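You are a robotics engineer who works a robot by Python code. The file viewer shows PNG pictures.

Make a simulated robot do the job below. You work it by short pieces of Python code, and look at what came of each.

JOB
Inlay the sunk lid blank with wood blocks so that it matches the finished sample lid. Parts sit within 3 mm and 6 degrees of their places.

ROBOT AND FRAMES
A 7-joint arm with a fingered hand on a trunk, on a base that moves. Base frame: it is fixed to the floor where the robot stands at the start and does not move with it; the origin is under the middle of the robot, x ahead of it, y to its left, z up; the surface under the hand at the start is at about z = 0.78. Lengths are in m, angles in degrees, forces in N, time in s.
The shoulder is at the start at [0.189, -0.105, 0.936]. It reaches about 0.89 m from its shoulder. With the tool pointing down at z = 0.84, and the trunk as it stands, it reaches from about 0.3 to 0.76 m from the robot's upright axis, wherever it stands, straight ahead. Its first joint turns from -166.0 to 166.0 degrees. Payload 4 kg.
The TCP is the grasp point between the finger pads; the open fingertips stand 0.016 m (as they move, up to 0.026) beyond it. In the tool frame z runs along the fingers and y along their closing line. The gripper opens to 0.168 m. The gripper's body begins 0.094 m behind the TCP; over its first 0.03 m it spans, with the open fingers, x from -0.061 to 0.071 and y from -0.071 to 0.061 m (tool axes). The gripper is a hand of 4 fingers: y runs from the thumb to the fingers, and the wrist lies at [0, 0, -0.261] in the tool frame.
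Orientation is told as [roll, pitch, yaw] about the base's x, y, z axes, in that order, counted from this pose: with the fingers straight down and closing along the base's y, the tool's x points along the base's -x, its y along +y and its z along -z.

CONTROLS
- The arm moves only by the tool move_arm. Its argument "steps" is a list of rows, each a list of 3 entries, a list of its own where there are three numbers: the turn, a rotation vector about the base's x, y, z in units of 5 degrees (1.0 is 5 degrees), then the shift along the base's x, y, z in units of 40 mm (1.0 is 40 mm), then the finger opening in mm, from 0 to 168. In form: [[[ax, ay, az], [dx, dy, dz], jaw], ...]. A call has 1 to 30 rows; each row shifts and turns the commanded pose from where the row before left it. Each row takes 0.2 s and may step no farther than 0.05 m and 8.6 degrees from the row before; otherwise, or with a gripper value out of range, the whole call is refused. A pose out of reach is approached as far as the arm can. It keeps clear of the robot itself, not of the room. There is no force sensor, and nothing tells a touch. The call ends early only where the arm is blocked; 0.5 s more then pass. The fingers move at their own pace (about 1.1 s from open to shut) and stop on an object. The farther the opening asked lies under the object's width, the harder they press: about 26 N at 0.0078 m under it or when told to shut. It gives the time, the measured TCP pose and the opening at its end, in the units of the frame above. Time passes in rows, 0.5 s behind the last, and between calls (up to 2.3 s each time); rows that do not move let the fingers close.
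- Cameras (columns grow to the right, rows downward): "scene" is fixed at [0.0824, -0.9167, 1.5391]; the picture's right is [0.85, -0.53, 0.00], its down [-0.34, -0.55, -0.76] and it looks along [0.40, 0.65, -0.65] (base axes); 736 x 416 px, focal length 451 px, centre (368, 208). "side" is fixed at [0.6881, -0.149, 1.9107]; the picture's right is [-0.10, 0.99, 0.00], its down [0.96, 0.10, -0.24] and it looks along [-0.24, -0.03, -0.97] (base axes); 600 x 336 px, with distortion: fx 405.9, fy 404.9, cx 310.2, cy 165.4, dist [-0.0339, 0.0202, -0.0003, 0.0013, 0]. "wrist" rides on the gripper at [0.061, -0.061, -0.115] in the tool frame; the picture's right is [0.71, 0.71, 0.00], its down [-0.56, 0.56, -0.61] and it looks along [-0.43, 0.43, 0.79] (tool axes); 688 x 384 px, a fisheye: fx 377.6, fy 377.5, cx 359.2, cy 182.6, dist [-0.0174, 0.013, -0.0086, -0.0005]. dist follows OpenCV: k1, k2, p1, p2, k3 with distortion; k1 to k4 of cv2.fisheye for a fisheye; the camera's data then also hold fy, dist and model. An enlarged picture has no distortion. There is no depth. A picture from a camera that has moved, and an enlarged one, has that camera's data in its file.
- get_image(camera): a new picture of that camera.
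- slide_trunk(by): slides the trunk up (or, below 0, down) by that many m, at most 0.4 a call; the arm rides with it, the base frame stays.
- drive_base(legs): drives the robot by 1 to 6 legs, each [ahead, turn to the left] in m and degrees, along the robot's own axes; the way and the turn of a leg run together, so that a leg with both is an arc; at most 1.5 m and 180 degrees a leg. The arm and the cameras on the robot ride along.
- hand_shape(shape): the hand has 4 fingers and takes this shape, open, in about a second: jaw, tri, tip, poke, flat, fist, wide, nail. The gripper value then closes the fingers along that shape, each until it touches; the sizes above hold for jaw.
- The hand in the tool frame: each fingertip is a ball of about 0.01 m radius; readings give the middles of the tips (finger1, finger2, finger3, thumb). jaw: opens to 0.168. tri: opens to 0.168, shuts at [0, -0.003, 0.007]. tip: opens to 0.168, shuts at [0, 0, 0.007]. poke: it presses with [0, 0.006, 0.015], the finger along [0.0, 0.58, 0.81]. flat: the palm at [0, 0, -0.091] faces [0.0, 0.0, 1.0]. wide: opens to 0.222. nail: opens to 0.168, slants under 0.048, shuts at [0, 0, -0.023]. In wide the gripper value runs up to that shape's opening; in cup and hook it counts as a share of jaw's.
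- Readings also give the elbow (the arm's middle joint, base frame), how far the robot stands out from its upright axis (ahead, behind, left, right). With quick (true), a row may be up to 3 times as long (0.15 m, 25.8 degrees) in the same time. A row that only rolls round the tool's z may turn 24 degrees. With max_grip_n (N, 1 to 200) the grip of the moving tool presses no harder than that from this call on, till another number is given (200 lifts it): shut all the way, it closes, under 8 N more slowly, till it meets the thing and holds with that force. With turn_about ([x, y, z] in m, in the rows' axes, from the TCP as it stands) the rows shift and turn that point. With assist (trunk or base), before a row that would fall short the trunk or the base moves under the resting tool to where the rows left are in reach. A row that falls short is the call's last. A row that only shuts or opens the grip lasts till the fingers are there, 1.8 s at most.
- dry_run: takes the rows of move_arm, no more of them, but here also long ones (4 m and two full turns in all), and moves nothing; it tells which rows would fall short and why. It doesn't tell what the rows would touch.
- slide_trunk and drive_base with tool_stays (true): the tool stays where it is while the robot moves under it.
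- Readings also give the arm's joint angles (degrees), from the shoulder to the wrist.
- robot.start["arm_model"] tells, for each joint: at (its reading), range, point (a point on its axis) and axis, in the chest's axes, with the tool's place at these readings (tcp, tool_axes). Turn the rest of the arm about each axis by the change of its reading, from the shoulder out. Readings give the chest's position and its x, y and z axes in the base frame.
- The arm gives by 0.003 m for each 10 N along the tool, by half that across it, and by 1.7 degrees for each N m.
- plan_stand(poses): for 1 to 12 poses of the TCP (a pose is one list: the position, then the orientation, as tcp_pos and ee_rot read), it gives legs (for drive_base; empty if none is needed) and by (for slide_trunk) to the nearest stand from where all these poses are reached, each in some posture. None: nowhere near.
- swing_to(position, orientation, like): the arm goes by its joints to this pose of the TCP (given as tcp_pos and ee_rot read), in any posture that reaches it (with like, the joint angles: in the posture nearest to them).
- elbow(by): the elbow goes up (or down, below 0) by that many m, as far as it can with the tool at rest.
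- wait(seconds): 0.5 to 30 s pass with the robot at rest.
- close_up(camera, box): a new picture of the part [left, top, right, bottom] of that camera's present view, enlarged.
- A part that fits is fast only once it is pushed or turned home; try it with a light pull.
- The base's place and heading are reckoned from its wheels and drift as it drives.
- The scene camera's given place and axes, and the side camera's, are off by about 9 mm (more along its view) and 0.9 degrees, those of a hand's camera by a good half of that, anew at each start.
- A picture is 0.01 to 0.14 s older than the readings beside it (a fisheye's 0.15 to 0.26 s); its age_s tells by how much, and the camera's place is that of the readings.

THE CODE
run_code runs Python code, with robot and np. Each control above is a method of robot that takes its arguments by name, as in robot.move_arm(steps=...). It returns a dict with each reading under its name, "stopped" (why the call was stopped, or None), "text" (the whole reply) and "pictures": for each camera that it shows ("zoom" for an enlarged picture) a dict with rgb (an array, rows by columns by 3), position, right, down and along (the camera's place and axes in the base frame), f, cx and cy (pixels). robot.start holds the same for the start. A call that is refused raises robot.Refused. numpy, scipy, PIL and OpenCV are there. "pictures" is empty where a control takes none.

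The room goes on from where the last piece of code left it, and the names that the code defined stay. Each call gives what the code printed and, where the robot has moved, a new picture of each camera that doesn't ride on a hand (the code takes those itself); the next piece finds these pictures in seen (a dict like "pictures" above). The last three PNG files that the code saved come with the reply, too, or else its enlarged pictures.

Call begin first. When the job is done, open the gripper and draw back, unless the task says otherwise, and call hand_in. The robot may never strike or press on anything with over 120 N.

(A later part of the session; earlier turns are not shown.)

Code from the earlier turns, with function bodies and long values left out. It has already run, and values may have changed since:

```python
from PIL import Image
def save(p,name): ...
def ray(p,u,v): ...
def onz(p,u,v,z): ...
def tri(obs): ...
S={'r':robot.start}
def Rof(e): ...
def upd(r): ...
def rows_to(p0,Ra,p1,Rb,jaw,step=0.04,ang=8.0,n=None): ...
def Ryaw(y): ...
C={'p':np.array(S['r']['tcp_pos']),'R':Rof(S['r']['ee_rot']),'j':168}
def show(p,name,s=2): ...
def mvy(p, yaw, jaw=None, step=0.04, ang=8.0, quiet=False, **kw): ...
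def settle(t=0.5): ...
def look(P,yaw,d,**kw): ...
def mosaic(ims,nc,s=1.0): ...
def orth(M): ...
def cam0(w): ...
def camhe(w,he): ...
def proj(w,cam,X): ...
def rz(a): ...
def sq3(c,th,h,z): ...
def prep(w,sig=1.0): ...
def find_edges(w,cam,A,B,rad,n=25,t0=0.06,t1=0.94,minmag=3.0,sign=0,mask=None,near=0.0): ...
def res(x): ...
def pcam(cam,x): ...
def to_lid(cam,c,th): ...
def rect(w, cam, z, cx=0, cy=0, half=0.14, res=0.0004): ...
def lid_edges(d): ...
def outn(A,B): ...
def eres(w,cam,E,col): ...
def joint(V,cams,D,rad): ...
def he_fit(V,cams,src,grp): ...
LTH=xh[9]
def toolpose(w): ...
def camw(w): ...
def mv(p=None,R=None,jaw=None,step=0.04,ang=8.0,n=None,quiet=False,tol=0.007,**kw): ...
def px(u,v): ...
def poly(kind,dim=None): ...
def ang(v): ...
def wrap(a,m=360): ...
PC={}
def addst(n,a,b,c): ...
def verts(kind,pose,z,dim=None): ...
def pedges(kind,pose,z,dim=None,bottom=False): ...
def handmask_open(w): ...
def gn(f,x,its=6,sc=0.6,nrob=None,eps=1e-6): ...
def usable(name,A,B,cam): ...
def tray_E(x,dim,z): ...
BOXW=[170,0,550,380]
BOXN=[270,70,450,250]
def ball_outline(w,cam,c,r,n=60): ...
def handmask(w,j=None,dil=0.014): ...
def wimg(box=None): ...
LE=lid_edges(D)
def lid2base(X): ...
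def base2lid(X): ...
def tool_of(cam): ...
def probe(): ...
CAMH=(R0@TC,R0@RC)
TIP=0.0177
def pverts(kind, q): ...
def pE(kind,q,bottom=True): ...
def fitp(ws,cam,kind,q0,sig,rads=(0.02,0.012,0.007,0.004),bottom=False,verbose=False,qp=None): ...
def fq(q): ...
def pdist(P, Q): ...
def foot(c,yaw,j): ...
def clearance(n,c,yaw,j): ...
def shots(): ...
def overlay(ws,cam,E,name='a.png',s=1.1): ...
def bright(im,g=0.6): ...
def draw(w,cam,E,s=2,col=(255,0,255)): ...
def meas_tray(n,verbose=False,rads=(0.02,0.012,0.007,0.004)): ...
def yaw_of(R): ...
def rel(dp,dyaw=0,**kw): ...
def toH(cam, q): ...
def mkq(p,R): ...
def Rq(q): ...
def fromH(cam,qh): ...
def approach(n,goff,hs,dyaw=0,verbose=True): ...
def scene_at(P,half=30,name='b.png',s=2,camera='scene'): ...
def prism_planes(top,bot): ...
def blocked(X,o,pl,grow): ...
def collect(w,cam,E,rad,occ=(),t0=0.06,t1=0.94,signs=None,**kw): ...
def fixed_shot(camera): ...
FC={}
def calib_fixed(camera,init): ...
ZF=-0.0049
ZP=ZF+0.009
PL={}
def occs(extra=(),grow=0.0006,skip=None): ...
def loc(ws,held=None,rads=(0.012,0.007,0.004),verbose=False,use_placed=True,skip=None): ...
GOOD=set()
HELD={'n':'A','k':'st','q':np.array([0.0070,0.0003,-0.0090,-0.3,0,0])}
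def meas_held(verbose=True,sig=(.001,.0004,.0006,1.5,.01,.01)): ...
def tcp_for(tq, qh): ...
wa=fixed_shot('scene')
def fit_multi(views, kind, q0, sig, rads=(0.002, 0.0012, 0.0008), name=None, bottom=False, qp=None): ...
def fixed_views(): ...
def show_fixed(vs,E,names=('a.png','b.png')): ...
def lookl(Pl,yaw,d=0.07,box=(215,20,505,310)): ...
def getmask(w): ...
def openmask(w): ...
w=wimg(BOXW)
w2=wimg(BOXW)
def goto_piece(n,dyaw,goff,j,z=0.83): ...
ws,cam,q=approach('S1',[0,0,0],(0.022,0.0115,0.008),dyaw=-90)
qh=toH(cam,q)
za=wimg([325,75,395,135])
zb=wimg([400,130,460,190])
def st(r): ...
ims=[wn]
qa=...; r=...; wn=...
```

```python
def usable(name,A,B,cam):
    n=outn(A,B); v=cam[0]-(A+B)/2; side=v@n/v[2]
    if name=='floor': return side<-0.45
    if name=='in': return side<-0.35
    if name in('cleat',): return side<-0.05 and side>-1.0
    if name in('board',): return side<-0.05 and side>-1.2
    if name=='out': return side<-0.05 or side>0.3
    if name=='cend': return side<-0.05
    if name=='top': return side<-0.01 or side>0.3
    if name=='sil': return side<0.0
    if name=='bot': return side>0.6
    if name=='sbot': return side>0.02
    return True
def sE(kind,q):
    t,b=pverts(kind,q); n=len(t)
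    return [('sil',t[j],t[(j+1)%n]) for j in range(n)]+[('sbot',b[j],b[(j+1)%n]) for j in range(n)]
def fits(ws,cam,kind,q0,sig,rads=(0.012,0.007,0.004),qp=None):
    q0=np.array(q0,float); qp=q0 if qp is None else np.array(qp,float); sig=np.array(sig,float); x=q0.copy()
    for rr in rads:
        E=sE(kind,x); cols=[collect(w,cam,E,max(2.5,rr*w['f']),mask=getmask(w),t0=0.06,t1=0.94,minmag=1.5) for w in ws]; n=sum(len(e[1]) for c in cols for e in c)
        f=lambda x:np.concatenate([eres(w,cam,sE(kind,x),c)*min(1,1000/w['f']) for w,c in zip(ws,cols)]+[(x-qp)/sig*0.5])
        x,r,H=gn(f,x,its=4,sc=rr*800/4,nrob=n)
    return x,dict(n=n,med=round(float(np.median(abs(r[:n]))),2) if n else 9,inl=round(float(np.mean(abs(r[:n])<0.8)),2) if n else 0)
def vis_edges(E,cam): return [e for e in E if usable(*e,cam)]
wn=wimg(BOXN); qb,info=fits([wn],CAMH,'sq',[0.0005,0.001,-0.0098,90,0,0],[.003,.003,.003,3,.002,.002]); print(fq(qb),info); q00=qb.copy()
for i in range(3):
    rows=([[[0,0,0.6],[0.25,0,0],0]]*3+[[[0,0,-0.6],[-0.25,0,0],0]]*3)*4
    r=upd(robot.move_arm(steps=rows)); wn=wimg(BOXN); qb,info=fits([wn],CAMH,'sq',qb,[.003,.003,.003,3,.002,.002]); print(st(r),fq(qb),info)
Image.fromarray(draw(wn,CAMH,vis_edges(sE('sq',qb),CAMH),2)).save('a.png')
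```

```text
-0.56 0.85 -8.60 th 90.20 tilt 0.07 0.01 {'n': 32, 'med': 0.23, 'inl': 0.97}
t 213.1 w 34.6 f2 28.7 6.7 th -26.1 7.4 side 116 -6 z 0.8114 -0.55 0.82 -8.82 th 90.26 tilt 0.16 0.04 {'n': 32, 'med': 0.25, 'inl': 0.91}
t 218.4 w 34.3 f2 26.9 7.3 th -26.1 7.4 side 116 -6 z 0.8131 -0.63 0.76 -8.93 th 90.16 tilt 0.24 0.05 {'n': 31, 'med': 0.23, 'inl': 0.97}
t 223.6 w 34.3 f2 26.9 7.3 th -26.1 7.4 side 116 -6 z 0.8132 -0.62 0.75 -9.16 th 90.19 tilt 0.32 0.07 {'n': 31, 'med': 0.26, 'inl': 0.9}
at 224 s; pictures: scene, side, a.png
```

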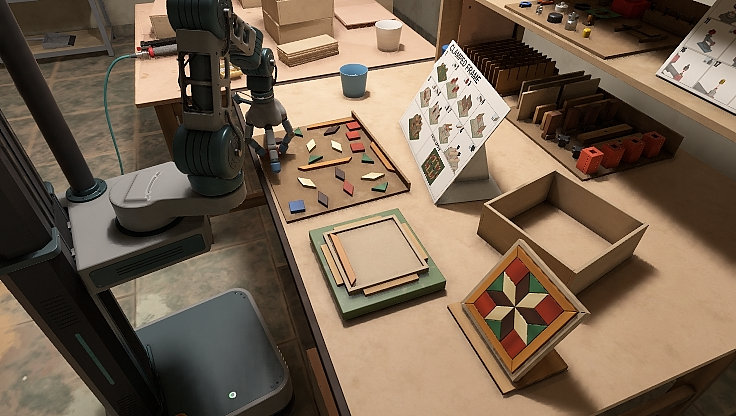

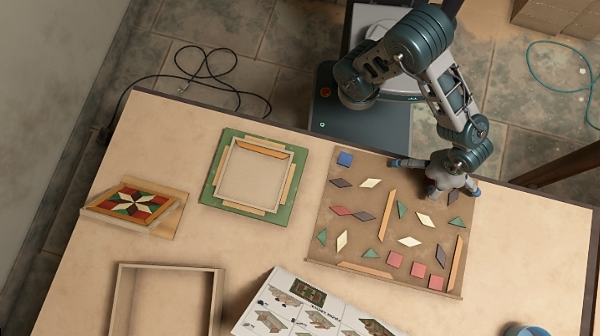

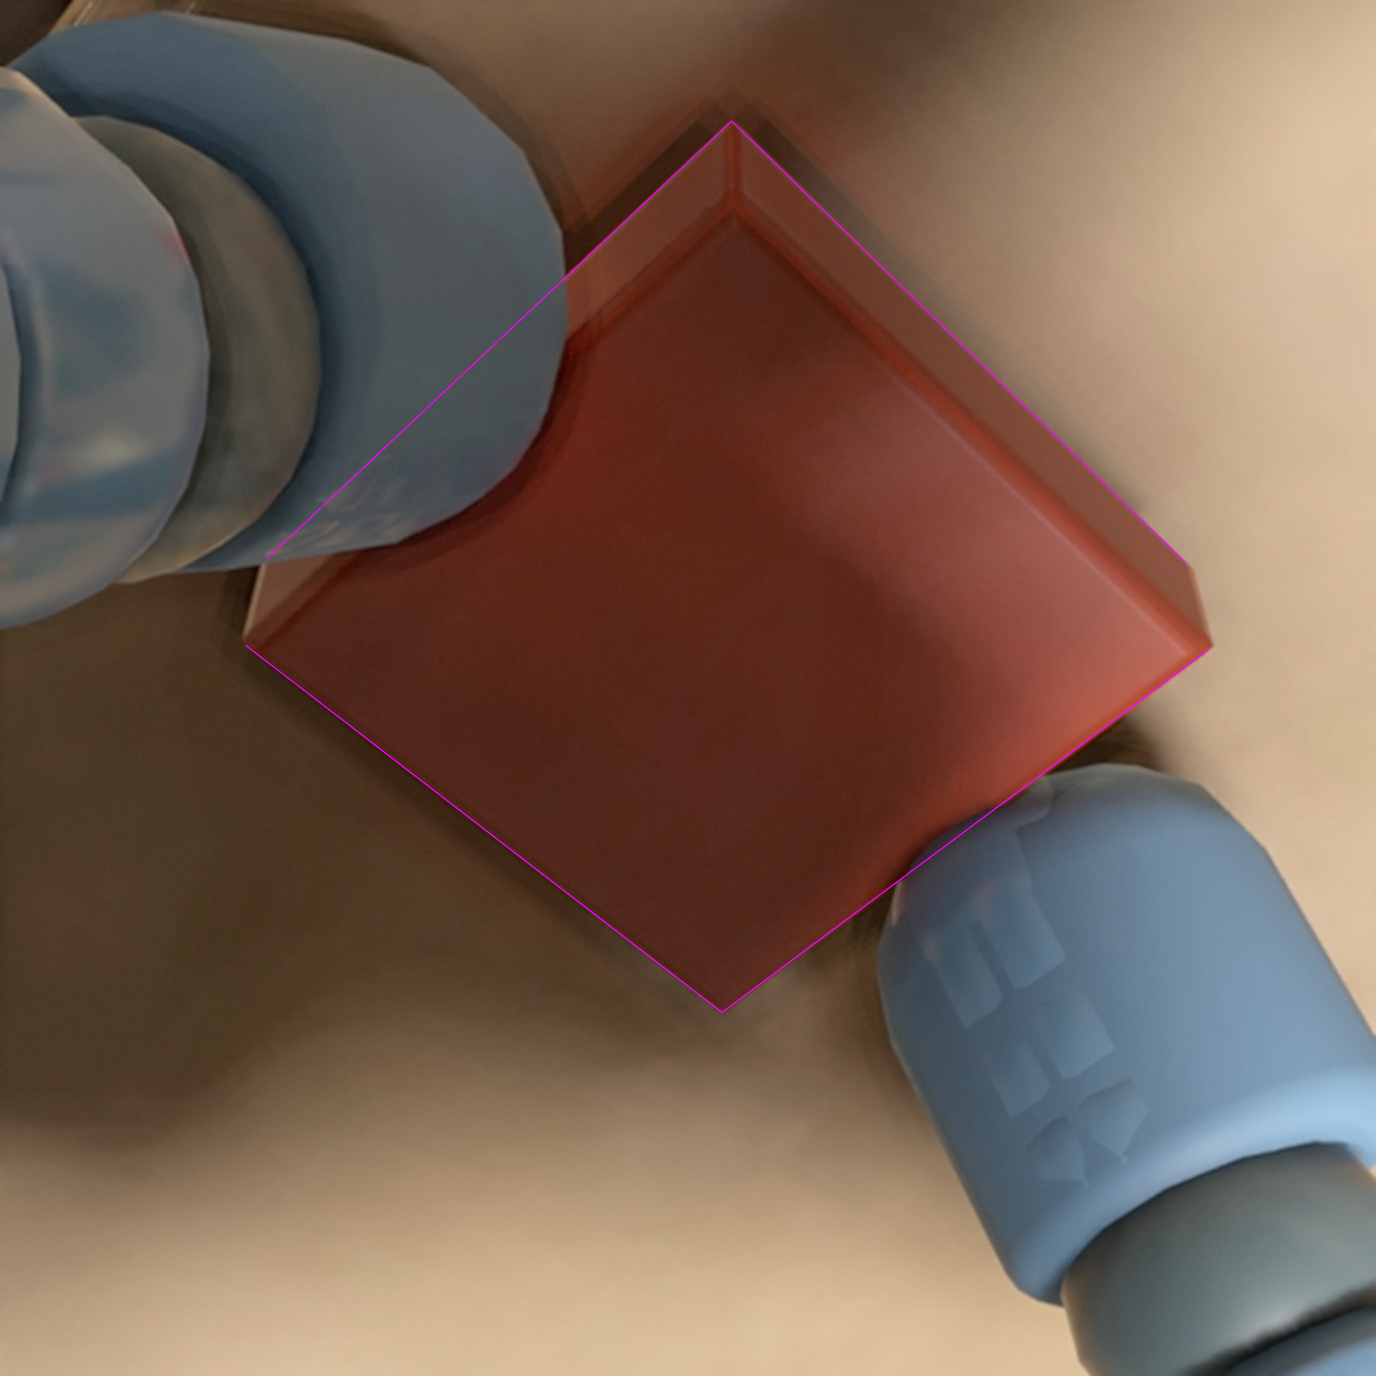

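```python
r=rel([0,0,0.002]); settle()
wn=wimg(BOXN); qb,info=fits([wn],CAMH,'sq',qb,[.003,.003,.003,3,.002,.002]); print(st(S['r']),fq(qb),info)
r=mv(jaw=42,n=1,quiet=True); print(st(r)); r=settle(); print(st(r))
wn2=wimg(BOXN); q0=qb.copy(); q0[2]-=0.008
qc,info=fits([wn2],CAMH,'sq',q0,[.003,.003,.003,3,.002,.002],rads=(0.02,0.012,0.007,0.004)); print(fq(qc),info)
cam=camw(wn2); qq=fromH(cam,qc); print(fq(qq)); PC['S1'][1]=np.array([qq[0],qq[1],qq[3]])
Image.fromarray(mosaic([draw(wn,CAMH,vis_edges(sE('sq',qb),CAMH),1),draw(wn2,CAMH,vis_edges(sE('sq',qc),CAMH),1)],2)).save('a.png')
for n,dy in (('B',0),('Ds',0)):
    for off in (-0.02,-0.01,0,0.01,0.02):
        p=PC[n][1]; c=p[:2]+rz(p[2])[:2,0]*off; print(n,off,clearance(n,c,p[2],22))
```

```text
t 224.6 w 34.3 f2 26.9 7.3 th -26.1 7.4 side 116 -6 z 0.8151 -0.62 0.75 -9.17 th 90.23 tilt 0.40 0.10 {'n': 31, 'med': 0.23, 'inl': 0.9}
t 226.0 w 40.9 f2 30.1 7.6 th -30.2 7.3 side 124 -12 z 0.8152
t 226.5 w 40.9 f2 30.1 7.6 th -30.2 7.3 side 124 -13 z 0.8151
-0.77 1.43 -16.92 th 90.25 tilt 0.34 0.12 {'n': 41, 'med': 0.1, 'inl': 1.0}
412.46 166.12 797.84 th -14.70 tilt -0.13 -0.44
B -0.02 [(np.float64(-2.6), 'D2'), (np.float64(13.9), 'T1'), (np.float64(35.3), 'C3')]
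B -0.01 [(np.float64(-0.6), 'D2'), (np.float64(8.3), 'T1'), (np.float64(43.6), 'C3')]
B 0 [(np.float64(4.3), 'T1'), (np.float64(7.5), 'D2'), (np.float64(50.3), 'C2')]
B 0.01 [(np.float64(0.3), 'T1'), (np.float64(17.2), 'D2'), (np.float64(46.3), 'C2')]
B 0.02 [(np.float64(-3.7), 'T1'), (np.float64(26.9), 'D2'), (np.float64(43.9), 'C1')]
Ds -0.02 [(np.float64(-1.8), 'D4'), (np.float64(50.7), 'S4'), (np.float64(57.6), 'S3')]
Ds -0.01 [(np.float64(-3.3), 'D4'), (np.float64(40.7), 'S4'), (np.float64(51.5), 'S3')]
Ds 0 [(np.float64(-3.9), 'D4'), (np.float64(30.7), 'S4'), (np.float64(46.6), 'S3')]
Ds 0.01 [(np.float64(-4.5), 'D4'), (np.float64(20.7), 'S4'), (np.float64(42.9), 'S3')]
Ds 0.02 [(np.float64(-3.3), 'D4'), (np.float64(10.7), 'S4'), (np.float64(40.9), 'S3')]
at 226 s; pictures: scene, side, a.png
```

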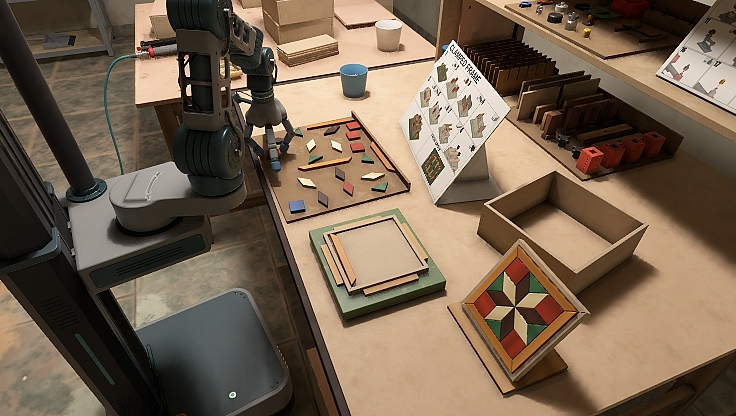

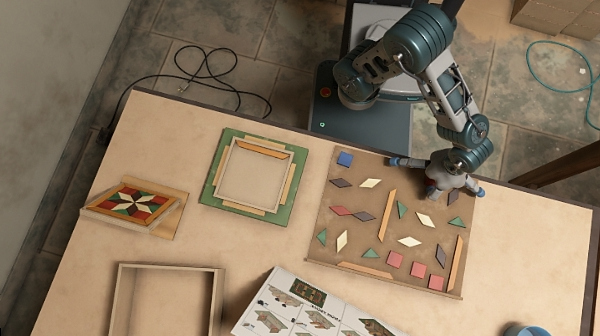

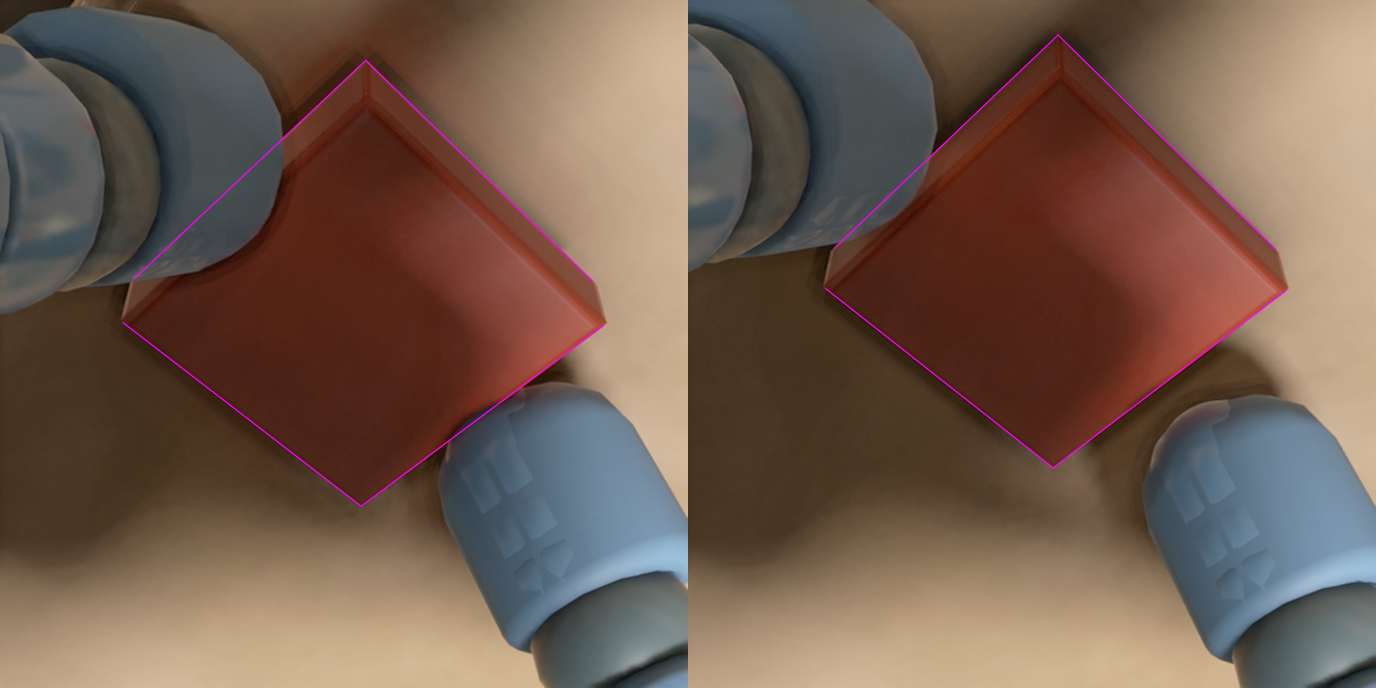

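```python
def up(z=0.87,**kw):
    if C['p'][2]<z-0.001: mvy([C['p'][0],C['p'][1],z],C['yaw'],quiet=True,step=0.012,**kw)
def fit_seated(ws,cam,n,rads=(0.0015,0.001,0.0006),free=False):
    k,q=PL[n]; sig=[.003,.003,.002,3,.05,.05] if free else [.003,.003,.0001,3,.0005,.0005]
    return fit_multi([(w,cam) for w in ws],k,q,sig,rads=rads,name=n)
def meas_tool(skip=None):
    ws=shots(); cam=loc(ws,skip=skip); pt,Rt=tool_of(cam); return ws,cam,pt,Rt
def servo_tool(Pl,its=2,tol=0.0005,skip=None):
    for i in range(its):
        ws,cam,pt,Rt=meas_tool(skip); e=np.array(Pl)-pt
        if np.abs(e).max()<tol: return ws,cam,pt,Rt
        rel(rz(LTH)@e,step=0.005)
    return meas_tool(skip)
up()
P=np.array([-0.046,0,ZF+TIP+0.002])
mvy(lid2base([P[0],P[1],0.05]),-189.76,jaw=60,quiet=True,tol=0.01); mvy(lid2base(P+[0,0,0.012]),C['yaw'],step=0.01,quiet=True)
ws,cam,pt,Rt=servo_tool(P+[0,0,0.004],its=1); ws,cam,pt,Rt=servo_tool(P,its=2); print((pt*1000).round(2),yaw_of(Rt))
for i in range(12):
    q,info=fit_seated(ws,cam,'A'); PL['A'][1]=q; print('tool',(pt*1000).round(2),fq(q),info)
    if q[0]<-0.0730: break
    d=-0.002 if pt[0]-q[0]>0.0225 else -0.0008
    rel(rz(LTH)@np.array([d,0,0.7*(P[2]-pt[2])])); ws,cam,pt,Rt=meas_tool()
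overlay(ws,cam,pE('st',q,False)+vis_edges(LE,cam))
```

```text
[-47.1   -0.15  14.82] -179.99717859877416
tool [-47.1   -0.15  14.82] -70.89 -1.29 4.10 th -92.02 tilt 0.00 -0.00 {'n': 117, 'med': 0.41, 'inl': 0.85}
tool [-46.51   0.56  14.54] -71.17 -1.53 4.09 th -91.95 tilt 0.00 -0.00 {'n': 121, 'med': 0.39, 'inl': 0.82}
tool [-48.95   0.52  15.3 ] -71.25 -1.53 4.08 th -91.99 tilt 0.00 -0.00 {'n': 104, 'med': 0.65, 'inl': 0.71}
tool [-50.02   0.08  15.87] -71.64 -1.52 4.08 th -91.32 tilt 0.00 -0.00 {'n': 101, 'med': 0.23, 'inl': 0.77}
tool [-51.5   -0.49  14.53] -71.77 -1.51 4.08 th -91.25 tilt 0.00 -0.00 {'n': 98, 'med': 0.24, 'inl': 0.82}
tool [-53.11  -0.91  14.4 ] -71.70 -1.52 4.09 th -91.23 tilt 0.00 -0.00 {'n': 97, 'med': 0.27, 'inl': 0.82}
tool [-53.18  -0.96  14.2 ] -71.68 -1.52 4.10 th -91.21 tilt 0.00 -0.00 {'n': 96, 'med': 0.28, 'inl': 0.84}
tool [-53.2   -0.92  14.29] -71.73 -1.52 4.11 th -91.23 tilt 0.01 0.00 {'n': 95, 'med': 0.25, 'inl': 0.86}
tool [-54.03  -0.67  15.25] -71.67 -1.52 4.12 th -91.22 tilt 0.01 0.00 {'n': 95, 'med': 0.28, 'inl': 0.83}
tool [-54.78  -0.45  15.3 ] -71.59 -1.52 4.12 th -91.23 tilt 0.01 0.00 {'n': 93, 'med': 0.26, 'inl': 0.81}
tool [-54.93  -0.44  15.15] -71.68 -1.52 4.13 th -91.21 tilt 0.01 0.00 {'n': 94, 'med': 0.31, 'inl': 0.78}
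tool [-57.86  -0.51  15.16] -73.26 -1.51 4.10 th -90.20 tilt 0.01 -0.00 {'n': 104, 'med': 0.24, 'inl': 0.56}
at 239 s; pictures: scene, side, a.png
```

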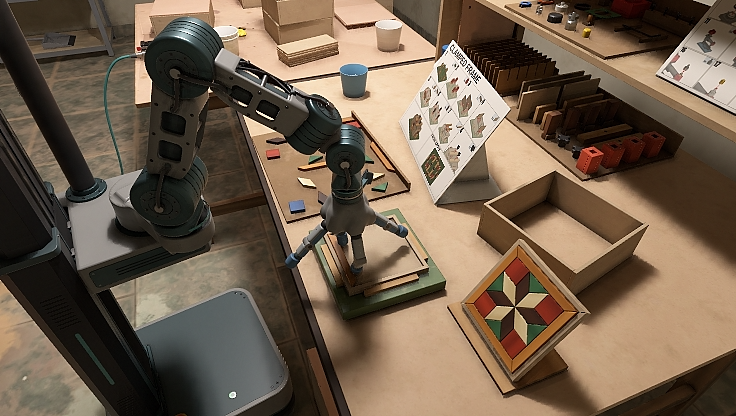

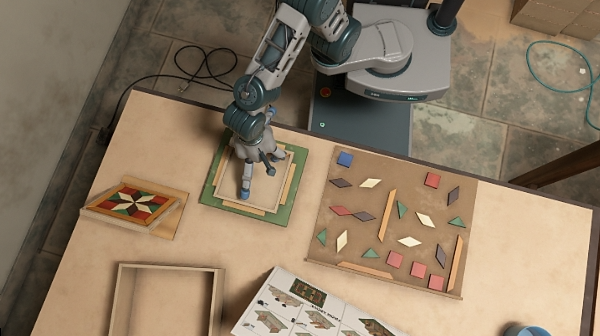

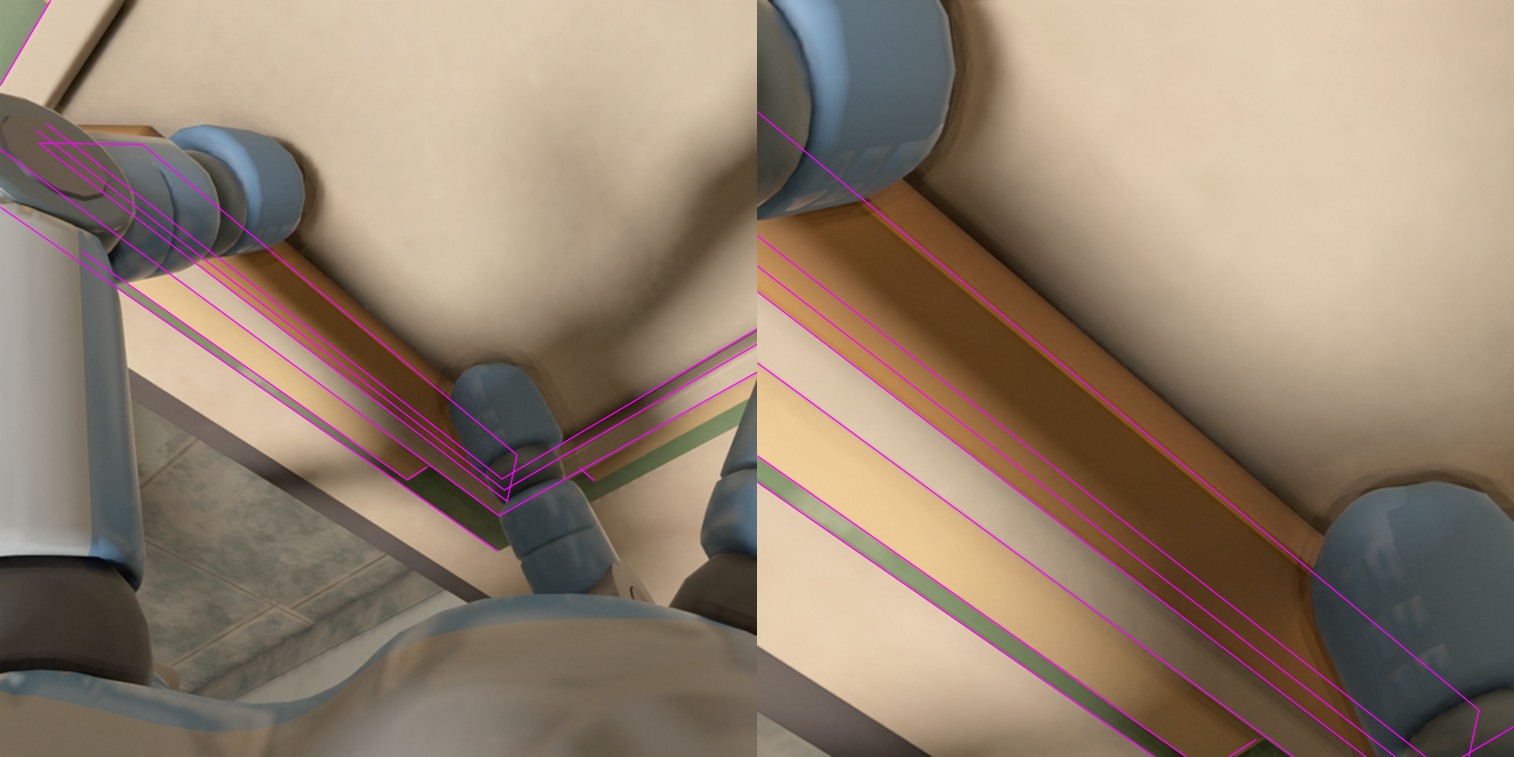

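```python
PL['A'][1][1]=-0.0003; GOOD.add('A')
rel(rz(LTH)@np.array([0.004,0,0.002])); up()
ZT=0.7975
def meas_tray(n,verbose=False,rads=(0.025,0.014,0.007,0.004)):
    ws=shots(); cam=camw(ws[0]); k,p=PC[n]
    q,info=fitp(ws,cam,k,[p[0],p[1],ZT,p[2],0,0],[.003,.003,.0003,2,1e-4,1e-4],rads=rads[:3])
    q,info=fits(ws,cam,k,q,[.003,.003,.0005,2,1e-4,1e-4],rads=(0.007,0.004),qp=[q[0],q[1],ZT,q[3],0,0])
    pt,Rt=tool_of(cam); return ws,cam,q,pt,Rt,info
def descend(n,goff,dyaw,hs=(0.021,0.012),verbose=True):
    goff=np.array(goff,float)
    def one():
        ws,cam,q,pt,Rt,info=meas_tray(n); PC[n][1]=np.array([q[0],q[1],q[3]]); e=rz(q[3]).T@(pt-q[:3])
        if verbose: print(' tool in piece',((e-goff)*1000).round(2),round(wrap(yaw_of(Rt)-q[3]-dyaw),2),'z %.4f cmd %.4f'%(pt[2],C['p'][2]),info)
        if info['n']<12 or info['inl']<0.5: overlay(ws,cam,vis_edges(sE(PC[n][0],q),cam)); raise RuntimeError('poor fit')
        return ws,cam,q,pt,Rt,e
    def go(h):
        tgt=q[:3]+rz(q[3])@goff+[0,0,h]; rel(tgt-pt,wrap(q[3]+dyaw-yaw_of(Rt)),step=0.006)
    ws,cam,q,pt,Rt,e=one()
    for h in hs:
        go(h); ws,cam,q,pt,Rt,e=one()
        for i in range(2):
            if np.abs((e-goff)[:2]).max()>0.0011: go(h); ws,cam,q,pt,Rt,e=one()
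    go(0.0078); ws,cam,q,pt,Rt,e=one()
    for i in range(2):
        if e[2]>0.0094 and pt[2]-C['p'][2]<0.003: rel([0,0,-0.001]); ws,cam,q,pt,Rt,e=one()
    return ws,cam,q
def inhand(sig=(.002,.002,.001,2,.01,.01),rads=(0.012,0.007,0.004),ws=None):
    ws=ws or shots(); qh,info=fits(ws,CAMH,HELD['k'],HELD['q'],sig,rads=rads); return ws,qh,info
def grab(n,cam,q,F=2,lift=0.008):
    qh=toH(cam,q); HELD.clear(); HELD.update(n=n,k=PC[n][0],q=qh)
    r=mv(jaw=0,n=1,quiet=True,max_grip_n=F); r=settle(0.5); print(' shut',st(r))
    r=rel([0,0,lift],step=0.004); print(' lift',st(r))
    HELD['q'][1]=0.0007; HELD['q'][2]=-0.0088
    ws,qh,info=inhand(rads=(0.02,0.012,0.007,0.004)); print(' in hand',fq(qh),info); HELD['q']=qh
    overlay(ws,CAMH,vis_edges(sE(HELD['k'],qh),CAMH))
    return qh,info
goto_piece('B',180,[0,0,0],22)
ws,cam,q=descend('B',[0,0,0],180)
qh,info=grab('B',cam,q)
```

```text
clear [(np.float64(4.3), 'T1'), (np.float64(7.6), 'D2'), (np.float64(50.3), 'C2')] yaw -11.7
 tool in piece [-0.21  0.2  31.12] -0.01 z 0.8287 cmd 0.8300 {'n': 121, 'med': 0.18, 'inl': 0.99}
 tool in piece [-3.1  -0.23 22.57] -0.04 z 0.8183 cmd 0.8199 {'n': 121, 'med': 0.29, 'inl': 0.89}
 tool in piece [ 0.19  0.27 21.05] -0.03 z 0.8178 cmd 0.8183 {'n': 130, 'med': 0.14, 'inl': 0.99}
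 tool in piece [ 3.46  0.88 12.27] -0.03 z 0.8086 cmd 0.8093 {'n': 139, 'med': 0.14, 'inl': 0.99}
 tool in piece [ 0.42  0.39 11.14] -0.04 z 0.8089 cmd 0.8090 {'n': 139, 'med': 0.13, 'inl': 0.99}
 tool in piece [-1.33 -0.13 11.15] -0.04 z 0.8072 cmd 0.8056 {'n': 135, 'med': 0.15, 'inl': 0.99}
 tool in piece [-1.42 -0.4   9.47] -0.11 z 0.8071 cmd 0.8046 {'n': 134, 'med': 0.15, 'inl': 1.0}
 tool in piece [-1.34 -1.35  8.54] -0.03 z 0.8063 cmd 0.8036 {'n': 142, 'med': 0.15, 'inl': 1.0}
 shut t 257.8 w 24.3 f2 18.3 5.1 th -19.6 5.8 side 116 -6 z 0.8053
 lift t 258.8 w 15.0 f2 17.1 7.3 th -18.6 6.6 side 123 -11 z 0.8117
 in hand -2.65 2.35 -14.31 th -182.21 tilt 0.42 0.69 {'n': 72, 'med': 1.23, 'inl': 0.31}
at 259 s; pictures: scene, side, a.png
```

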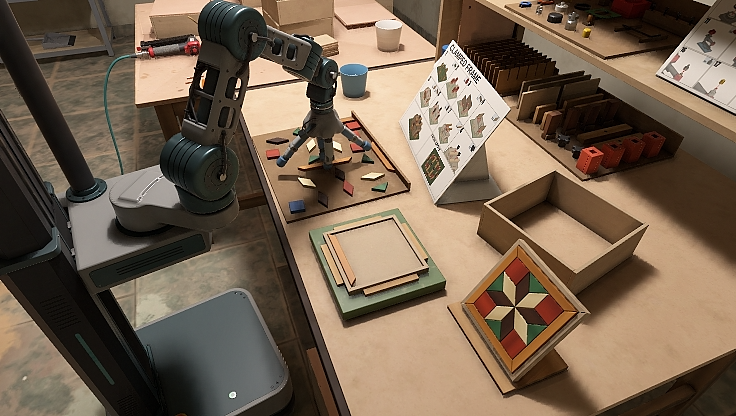

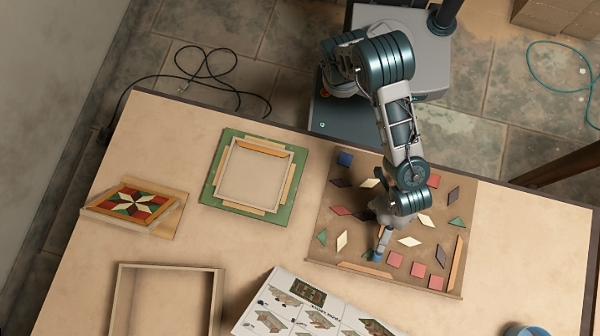

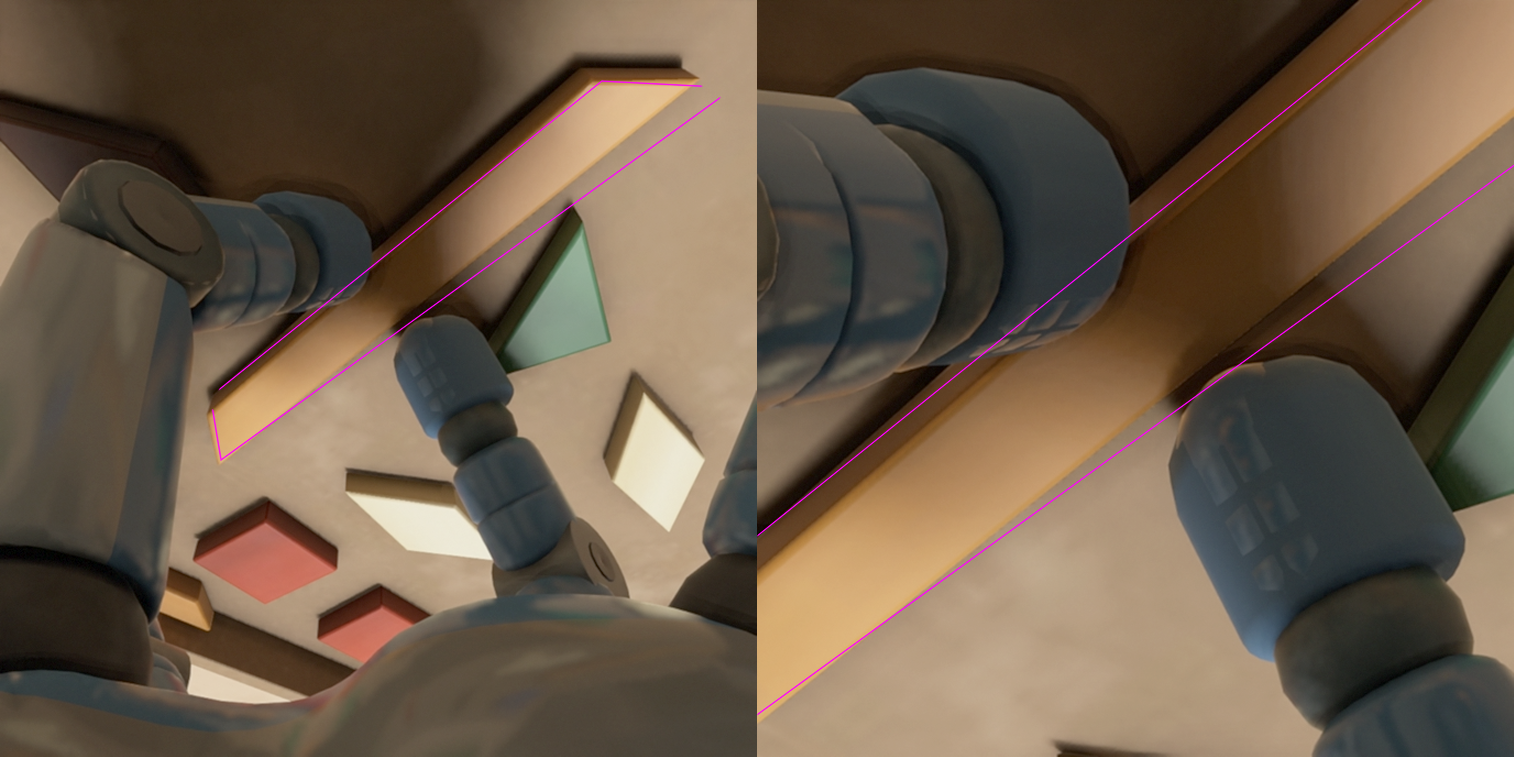

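```python
def descend(n,goff,dyaw,hs=(0.021,0.0125),verbose=True,tolxy=0.0011):
    goff=np.array(goff,float)
    def one():
        ws,cam,q,pt,Rt,info=meas_tray(n); PC[n][1]=np.array([q[0],q[1],q[3]]); e=rz(q[3]).T@(pt-q[:3])
        if verbose: print(' tool in piece',((e-goff)*1000).round(2),round(wrap(yaw_of(Rt)-q[3]-dyaw),2),'z %.4f'%pt[2],'cmderr',((pt-C['p'])*1000).round(1),info['n'],info['inl'])
        if info['n']<12 or info['inl']<0.5: overlay(ws,cam,vis_edges(sE(PC[n][0],q),cam)); raise RuntimeError('poor fit')
        return ws,cam,q,pt,Rt,e
    def go(h,g=1.0):
        tgt=q[:3]+rz(q[3])@goff+[0,0,h]; rel((tgt-pt)*[g,g,1],wrap(q[3]+dyaw-yaw_of(Rt)),step=0.006)
    ws,cam,q,pt,Rt,e=one()
    for h in hs:
        go(h,0.7); ws,cam,q,pt,Rt,e=one()
        for i in range(2):
            if np.abs((e-goff)[:2]).max()>tolxy: go(h,0.6); ws,cam,q,pt,Rt,e=one()
    go(0.0078,0.5); ws,cam,q,pt,Rt,e=one()
    return ws,cam,q
def grab(n,cam,q,F=2.5,lift=0.006,ease=7):
    qh=toH(cam,q); HELD.clear(); HELD.update(n=n,k=PC[n][0],q=qh)
    r=mv(jaw=0,n=1,quiet=True,max_grip_n=F); print(' shut',st(r))
    r=mv(C['p']+[0,0,0.0002*ease],n=ease,quiet=True); print(' ease',st(r))
    r=mv(C['p']+[0,0,0.0012],n=4,quiet=True); print(' ease',st(r))
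    r=rel([0,0,lift],step=0.003,max_grip_n=2); print(' lift',st(r))
    HELD['q'][1]=0.0007 if HELD['k']!='tr' else HELD['q'][1]; HELD['q'][2]=-0.0090
    ws,qh,info=inhand(rads=(0.02,0.012,0.007,0.004)); print(' in hand',fq(qh),info); HELD['q']=qh
    overlay(ws,CAMH,vis_edges(sE(HELD['k'],qh),CAMH))
    return qh,info
print(st(settle()))
mv(jaw=22,n=1,quiet=True)
ws,cam,q=descend('B',[0,0,0],180,hs=(0.0125,))
qh,info=grab('B',cam,q)
```

```text
t 259.6 w 5.4 f2 9.6 6.1 th -12.0 6.1 side 123 -11 z 0.8125
 tool in piece [-1.14 -0.07 14.07] -0.05 z 0.8124 cmderr [-1.1 -0.8  0.8] 135 0.99
 tool in piece [-0.54 -0.27 12.64] -0.07 z 0.8103 cmderr [-0.7  0.   0.2] 136 0.99
 tool in piece [-0.9  -0.83  9.53] -0.05 z 0.8077 cmderr [ 0.3 -0.9  2.5] 136 1.0
 shut t 262.9 w 6.7 f2 16.2 8.0 th -15.6 7.8 side 124 -13 z 0.8075
 ease t 264.4 w 9.6 f2 14.8 7.0 th -15.1 6.3 side 119 -8 z 0.8076
 ease t 265.4 w 9.6 f2 16.3 7.2 th -15.1 6.3 side 119 -8 z 0.8074
 lift t 266.3 w 9.8 f2 16.3 7.2 th -15.1 6.3 side 119 -8 z 0.8130
 in hand -0.92 0.37 -9.60 th -179.93 tilt -0.23 0.23 {'n': 111, 'med': 0.18, 'inl': 0.98}
at 266 s; pictures: scene, side, a.png
```

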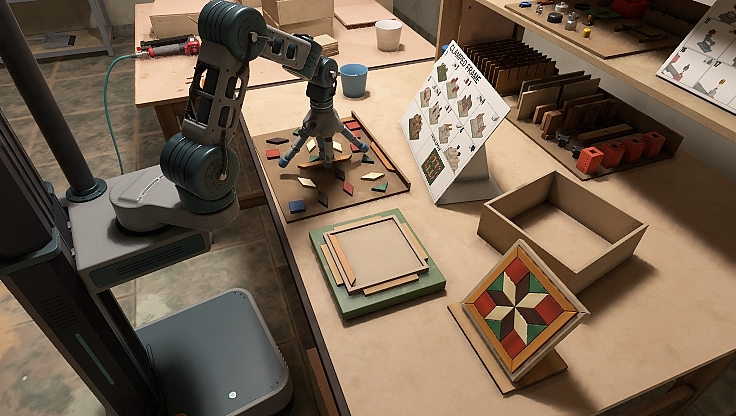

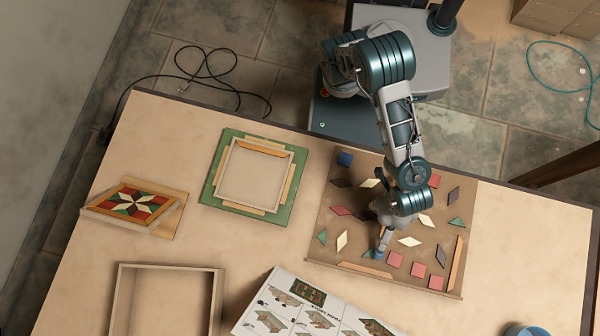

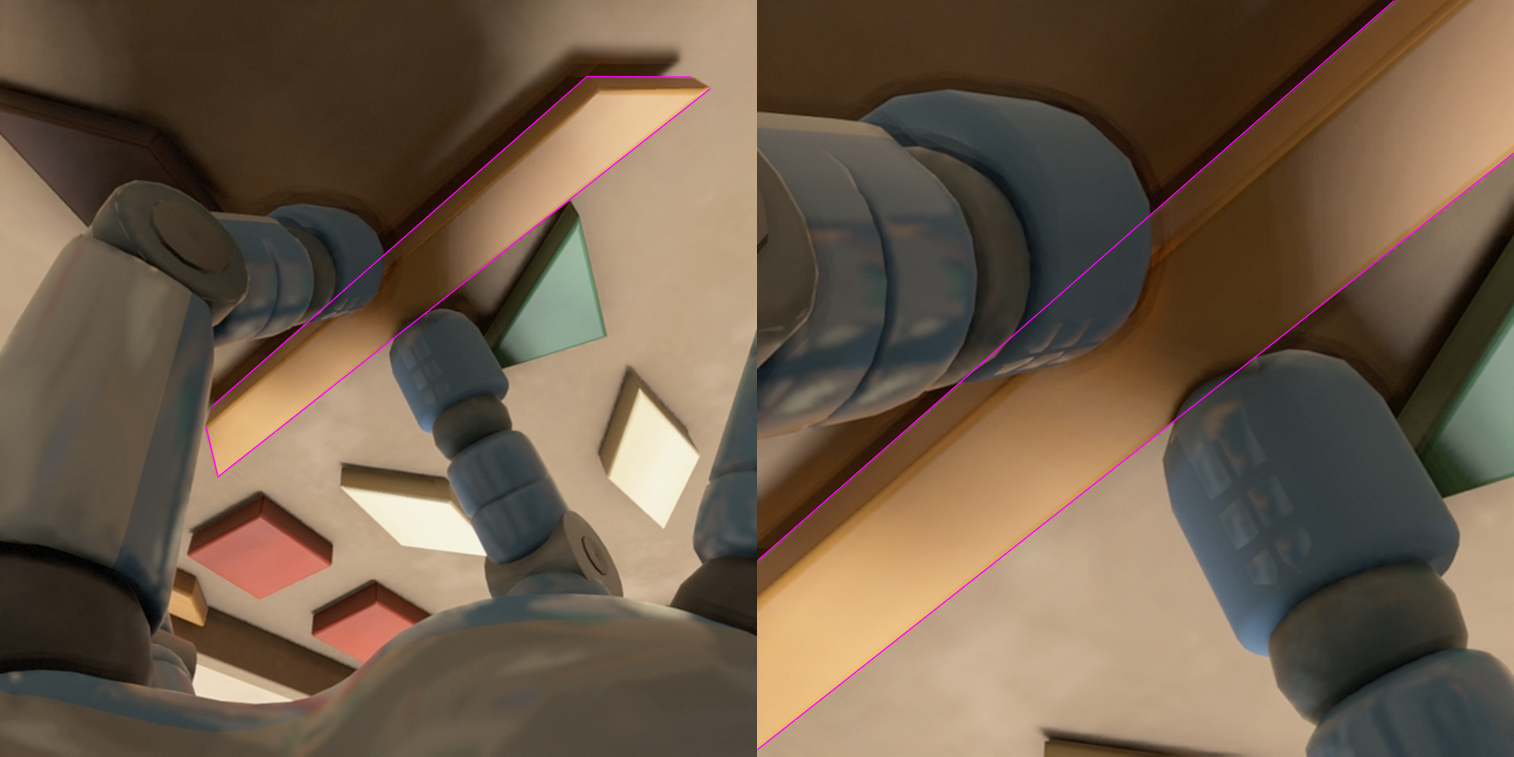

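```python
for i in range(2):
    rows=([[[0,0,0],[0.1,0,0.02],0]]*3+[[[0,0,0],[-0.1,0,-0.02],0]]*3)*3
    r=upd(robot.move_arm(steps=rows)); ws,qh,info=inhand(); HELD['q']=qh; print(st(r),fq(qh),info)
```

```text
t 270.5 w 9.8 f2 16.3 7.2 th -15.1 6.3 side 119 -8 z 0.8138 -0.85 0.42 -9.68 th -179.93 tilt -0.35 0.24 {'n': 111, 'med': 0.2, 'inl': 0.99}
t 274.6 w 9.8 f2 16.3 7.2 th -15.1 6.3 side 119 -8 z 0.8147 -0.87 0.43 -9.67 th -179.94 tilt -0.42 0.24 {'n': 111, 'med': 0.19, 'inl': 0.99}
at 275 s; pictures: scene, side, 582_zoom.png, 584_zoom.png, 585_zoom.png
```

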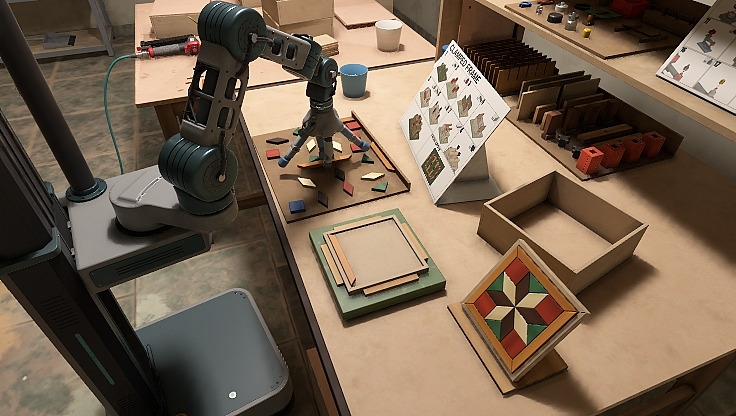

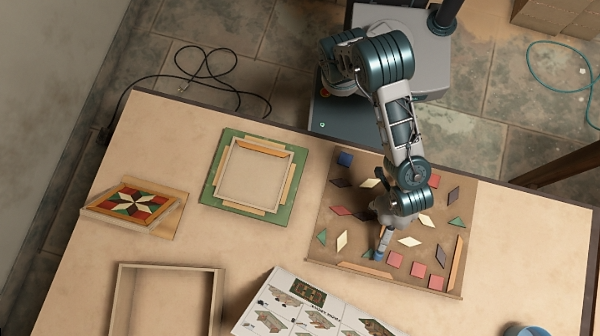

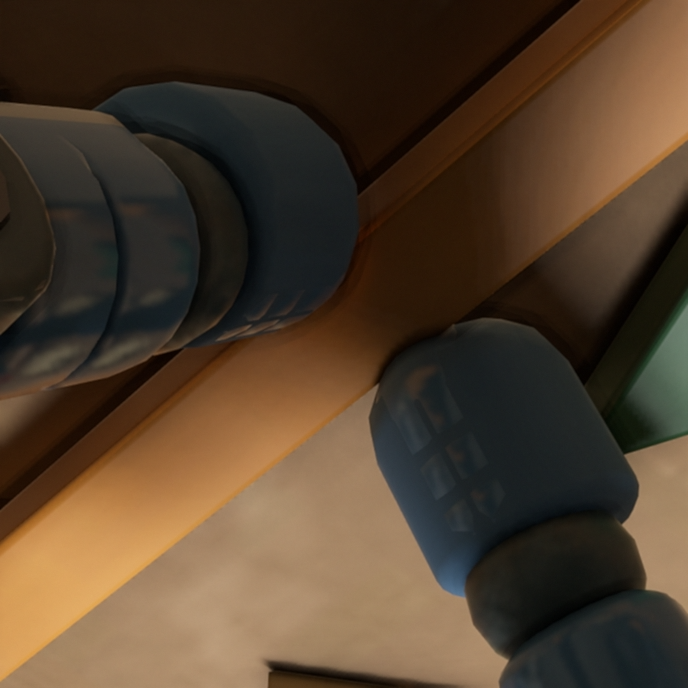

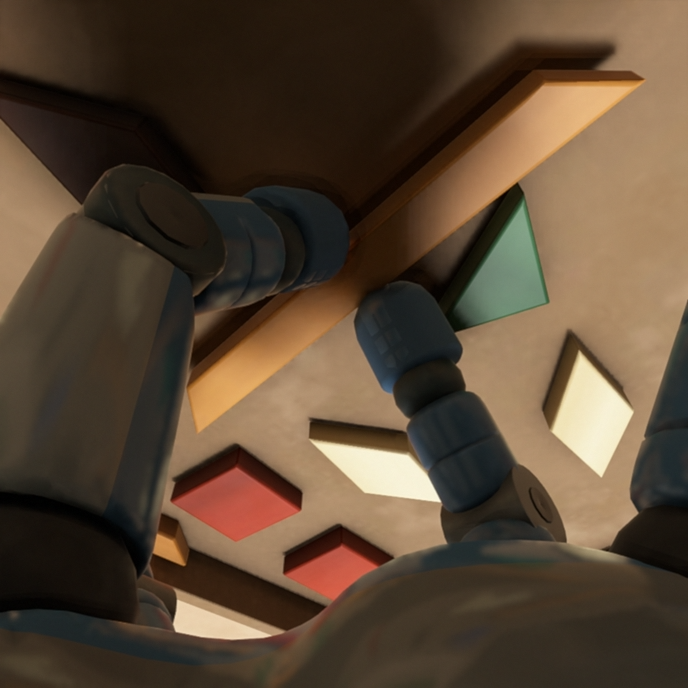

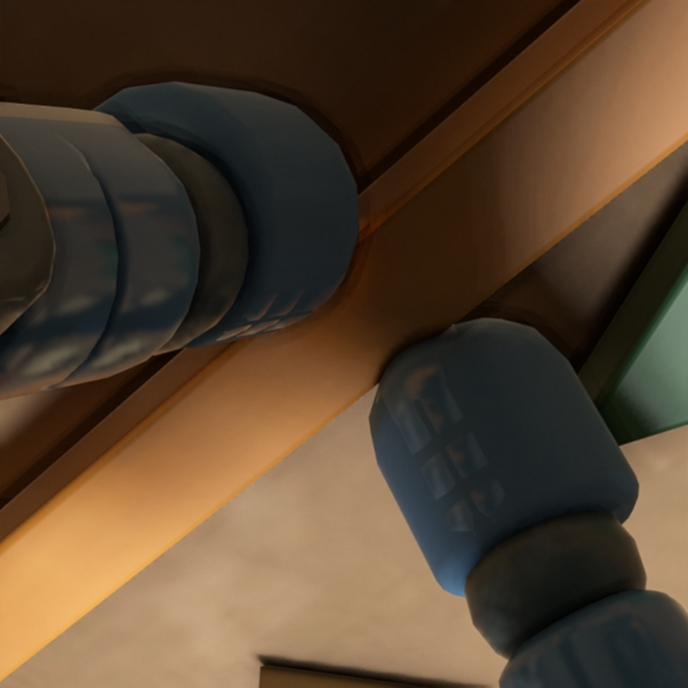

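```python
def meas_held(verbose=True):
    ws,qh,info=inhand(sig=(.001,.001,.0006,2,.01,.01)); k=HELD['k']
    if info['inl']<0.55 or info['n']<12 or qh[2]<-0.0115:
        overlay(ws,CAMH,vis_edges(sE(k,qh),CAMH)); print(fq(qh),info,st(S['r'])); raise RuntimeError('hold doubtful')
    HELD['q']=qh; cam=loc(ws,held=(k,qh)); q=fromH(cam,qh)
    if verbose: print(' lid',fq(q),'| hand %.2f %.2f %.2f %.1f'%(qh[0]*1e3,qh[1]*1e3,qh[2]*1e3,qh[3]),info['n'],info['inl'])
    return ws,cam,q
def carry(tq,z=0.862):
    p,yaw=tcp_for(tq,HELD['q']); yaw=min([yaw+360*i for i in (-2,-1,0,1,2)],key=lambda y:abs(y+110))
    up(z); mvy([p[0],p[1],z],yaw,step=0.025,ang=7,quiet=True,tol=0.01); print('yaw',round(yaw,1),st(S['r']),S['r']['joint angles']); mvy(p,yaw,step=0.005,quiet=True)
def servo_held(tq,tol=0.0005,tolz=0.001,tola=0.3,its=6,gain=0.8,verbose=True,first=None):
    tq=np.array(tq,float)
    for i in range(its+1):
        ws,cam,q=first if (i==0 and first) else meas_held(verbose); e=tq[:3]-q[:3]; ea=wrap(tq[3]-q[3])
        ok=np.abs(e[:2]).max()<tol and abs(e[2])<tolz and abs(ea)<tola
        if ok or i==its: break
        g=np.where(np.abs(e)>0.003,1.0,gain); e=e*g
        if abs(e[2])<tolz*0.4: e[2]=0
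        rel(rz(LTH)@e,ea if abs(ea)>tola*0.5 else 0,step=0.003)
    return (ws,cam,q),ok
def allE(cam,skip=None): return [e for e in LE if e[0] in('in','out')]+[e for n,(k,q) in PL.items() if n!=skip for e in pE(k,q,False)]
carry([0.002,0.071,0.020,180])
m,ok=servo_held([0.003,0.0715,0.017,180],tol=0.001,its=3)
m,ok=servo_held([0.003,0.072,0.011,180],tol=0.001,its=3,first=m)
m,ok=servo_held([0.0001,0.0722,0.0103,180],tol=0.00035,tolz=0.0009,tola=0.15,its=8,first=m); print(ok)
ws,cam,q=m; overlay(ws,cam,allE(cam)+vis_edges(sE('st',q),cam))
wa=fixed_shot('scene'); Image.fromarray(draw(wa,FC['scene'],pE('st',q,False),2)).save('b.png')
```

```text
yaw -9.8 t 279.1 w 9.8 f2 16.3 7.2 th -15.1 6.3 side 119 -8 z 0.8613 [74.2, -57.8, 18.8, 105.4, 0.0, 56.0, -96.3]
 lid 3.12 71.09 21.53 th 179.99 tilt -0.35 -0.15 | hand -0.91 0.51 -9.70 -180.2 111 0.71
 lid 2.51 70.99 16.42 th -179.92 tilt -0.13 0.16 | hand -0.81 0.40 -9.74 -180.1 110 0.98
 lid 1.55 71.20 10.93 th -179.91 tilt 0.63 -0.27 | hand -0.90 0.17 -9.53 -180.1 112 0.99
 lid 2.48 71.54 10.62 th -179.75 tilt 0.52 0.05 | hand -1.03 0.06 -8.96 -179.9 113 0.98
 lid 4.36 70.57 11.65 th -179.02 tilt 0.70 -1.97 | hand 0.81 -0.27 -9.72 -179.0 108 0.96
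-0.92 0.82 -13.57 th -179.85 tilt 2.08 -0.14 {'n': 113, 'med': 0.2, 'inl': 0.96} t 283.3 w 10.6 f2 12.1 5.4 th -13.1 6.4 side 120 -9 z 0.8393
Traceback (most recent call last):
  File "code42", line 26, in <module>
    m,ok=servo_held([0.0001,0.0722,0.0103,180],tol=0.00035,tolz=0.0009,tola=0.15,its=8,first=m); print(ok)
         ~~~~~~~~~~^^^^^^^^^^^^^^^^^^^^^^^^^^^^^^^^^^^^^^^^^^^^^^^^^^^^^^^^^^^^^^^^^^^^^^^^^^^^
  File "code42", line 15, in servo_held
    ws,cam,q=first if (i==0 and first) else meas_held(verbose); e=tq[:3]-q[:3]; ea=wrap(tq[3]-q[3])
                                            ~~~~~~~~~^^^^^^^^^
  File "code42", line 5, in meas_held
    overlay(ws,CAMH,vis_edges(sE(k,qh),CAMH)); print(fq(qh),info,st(S['r'])); raise RuntimeError('hold doubtful')
                                                                              ^^^^^^^^^^^^^^^^^^^^^^^^^^^^^^^^^^^
RuntimeError: hold doubtful
at 283 s; pictures: scene, side, a.png
```

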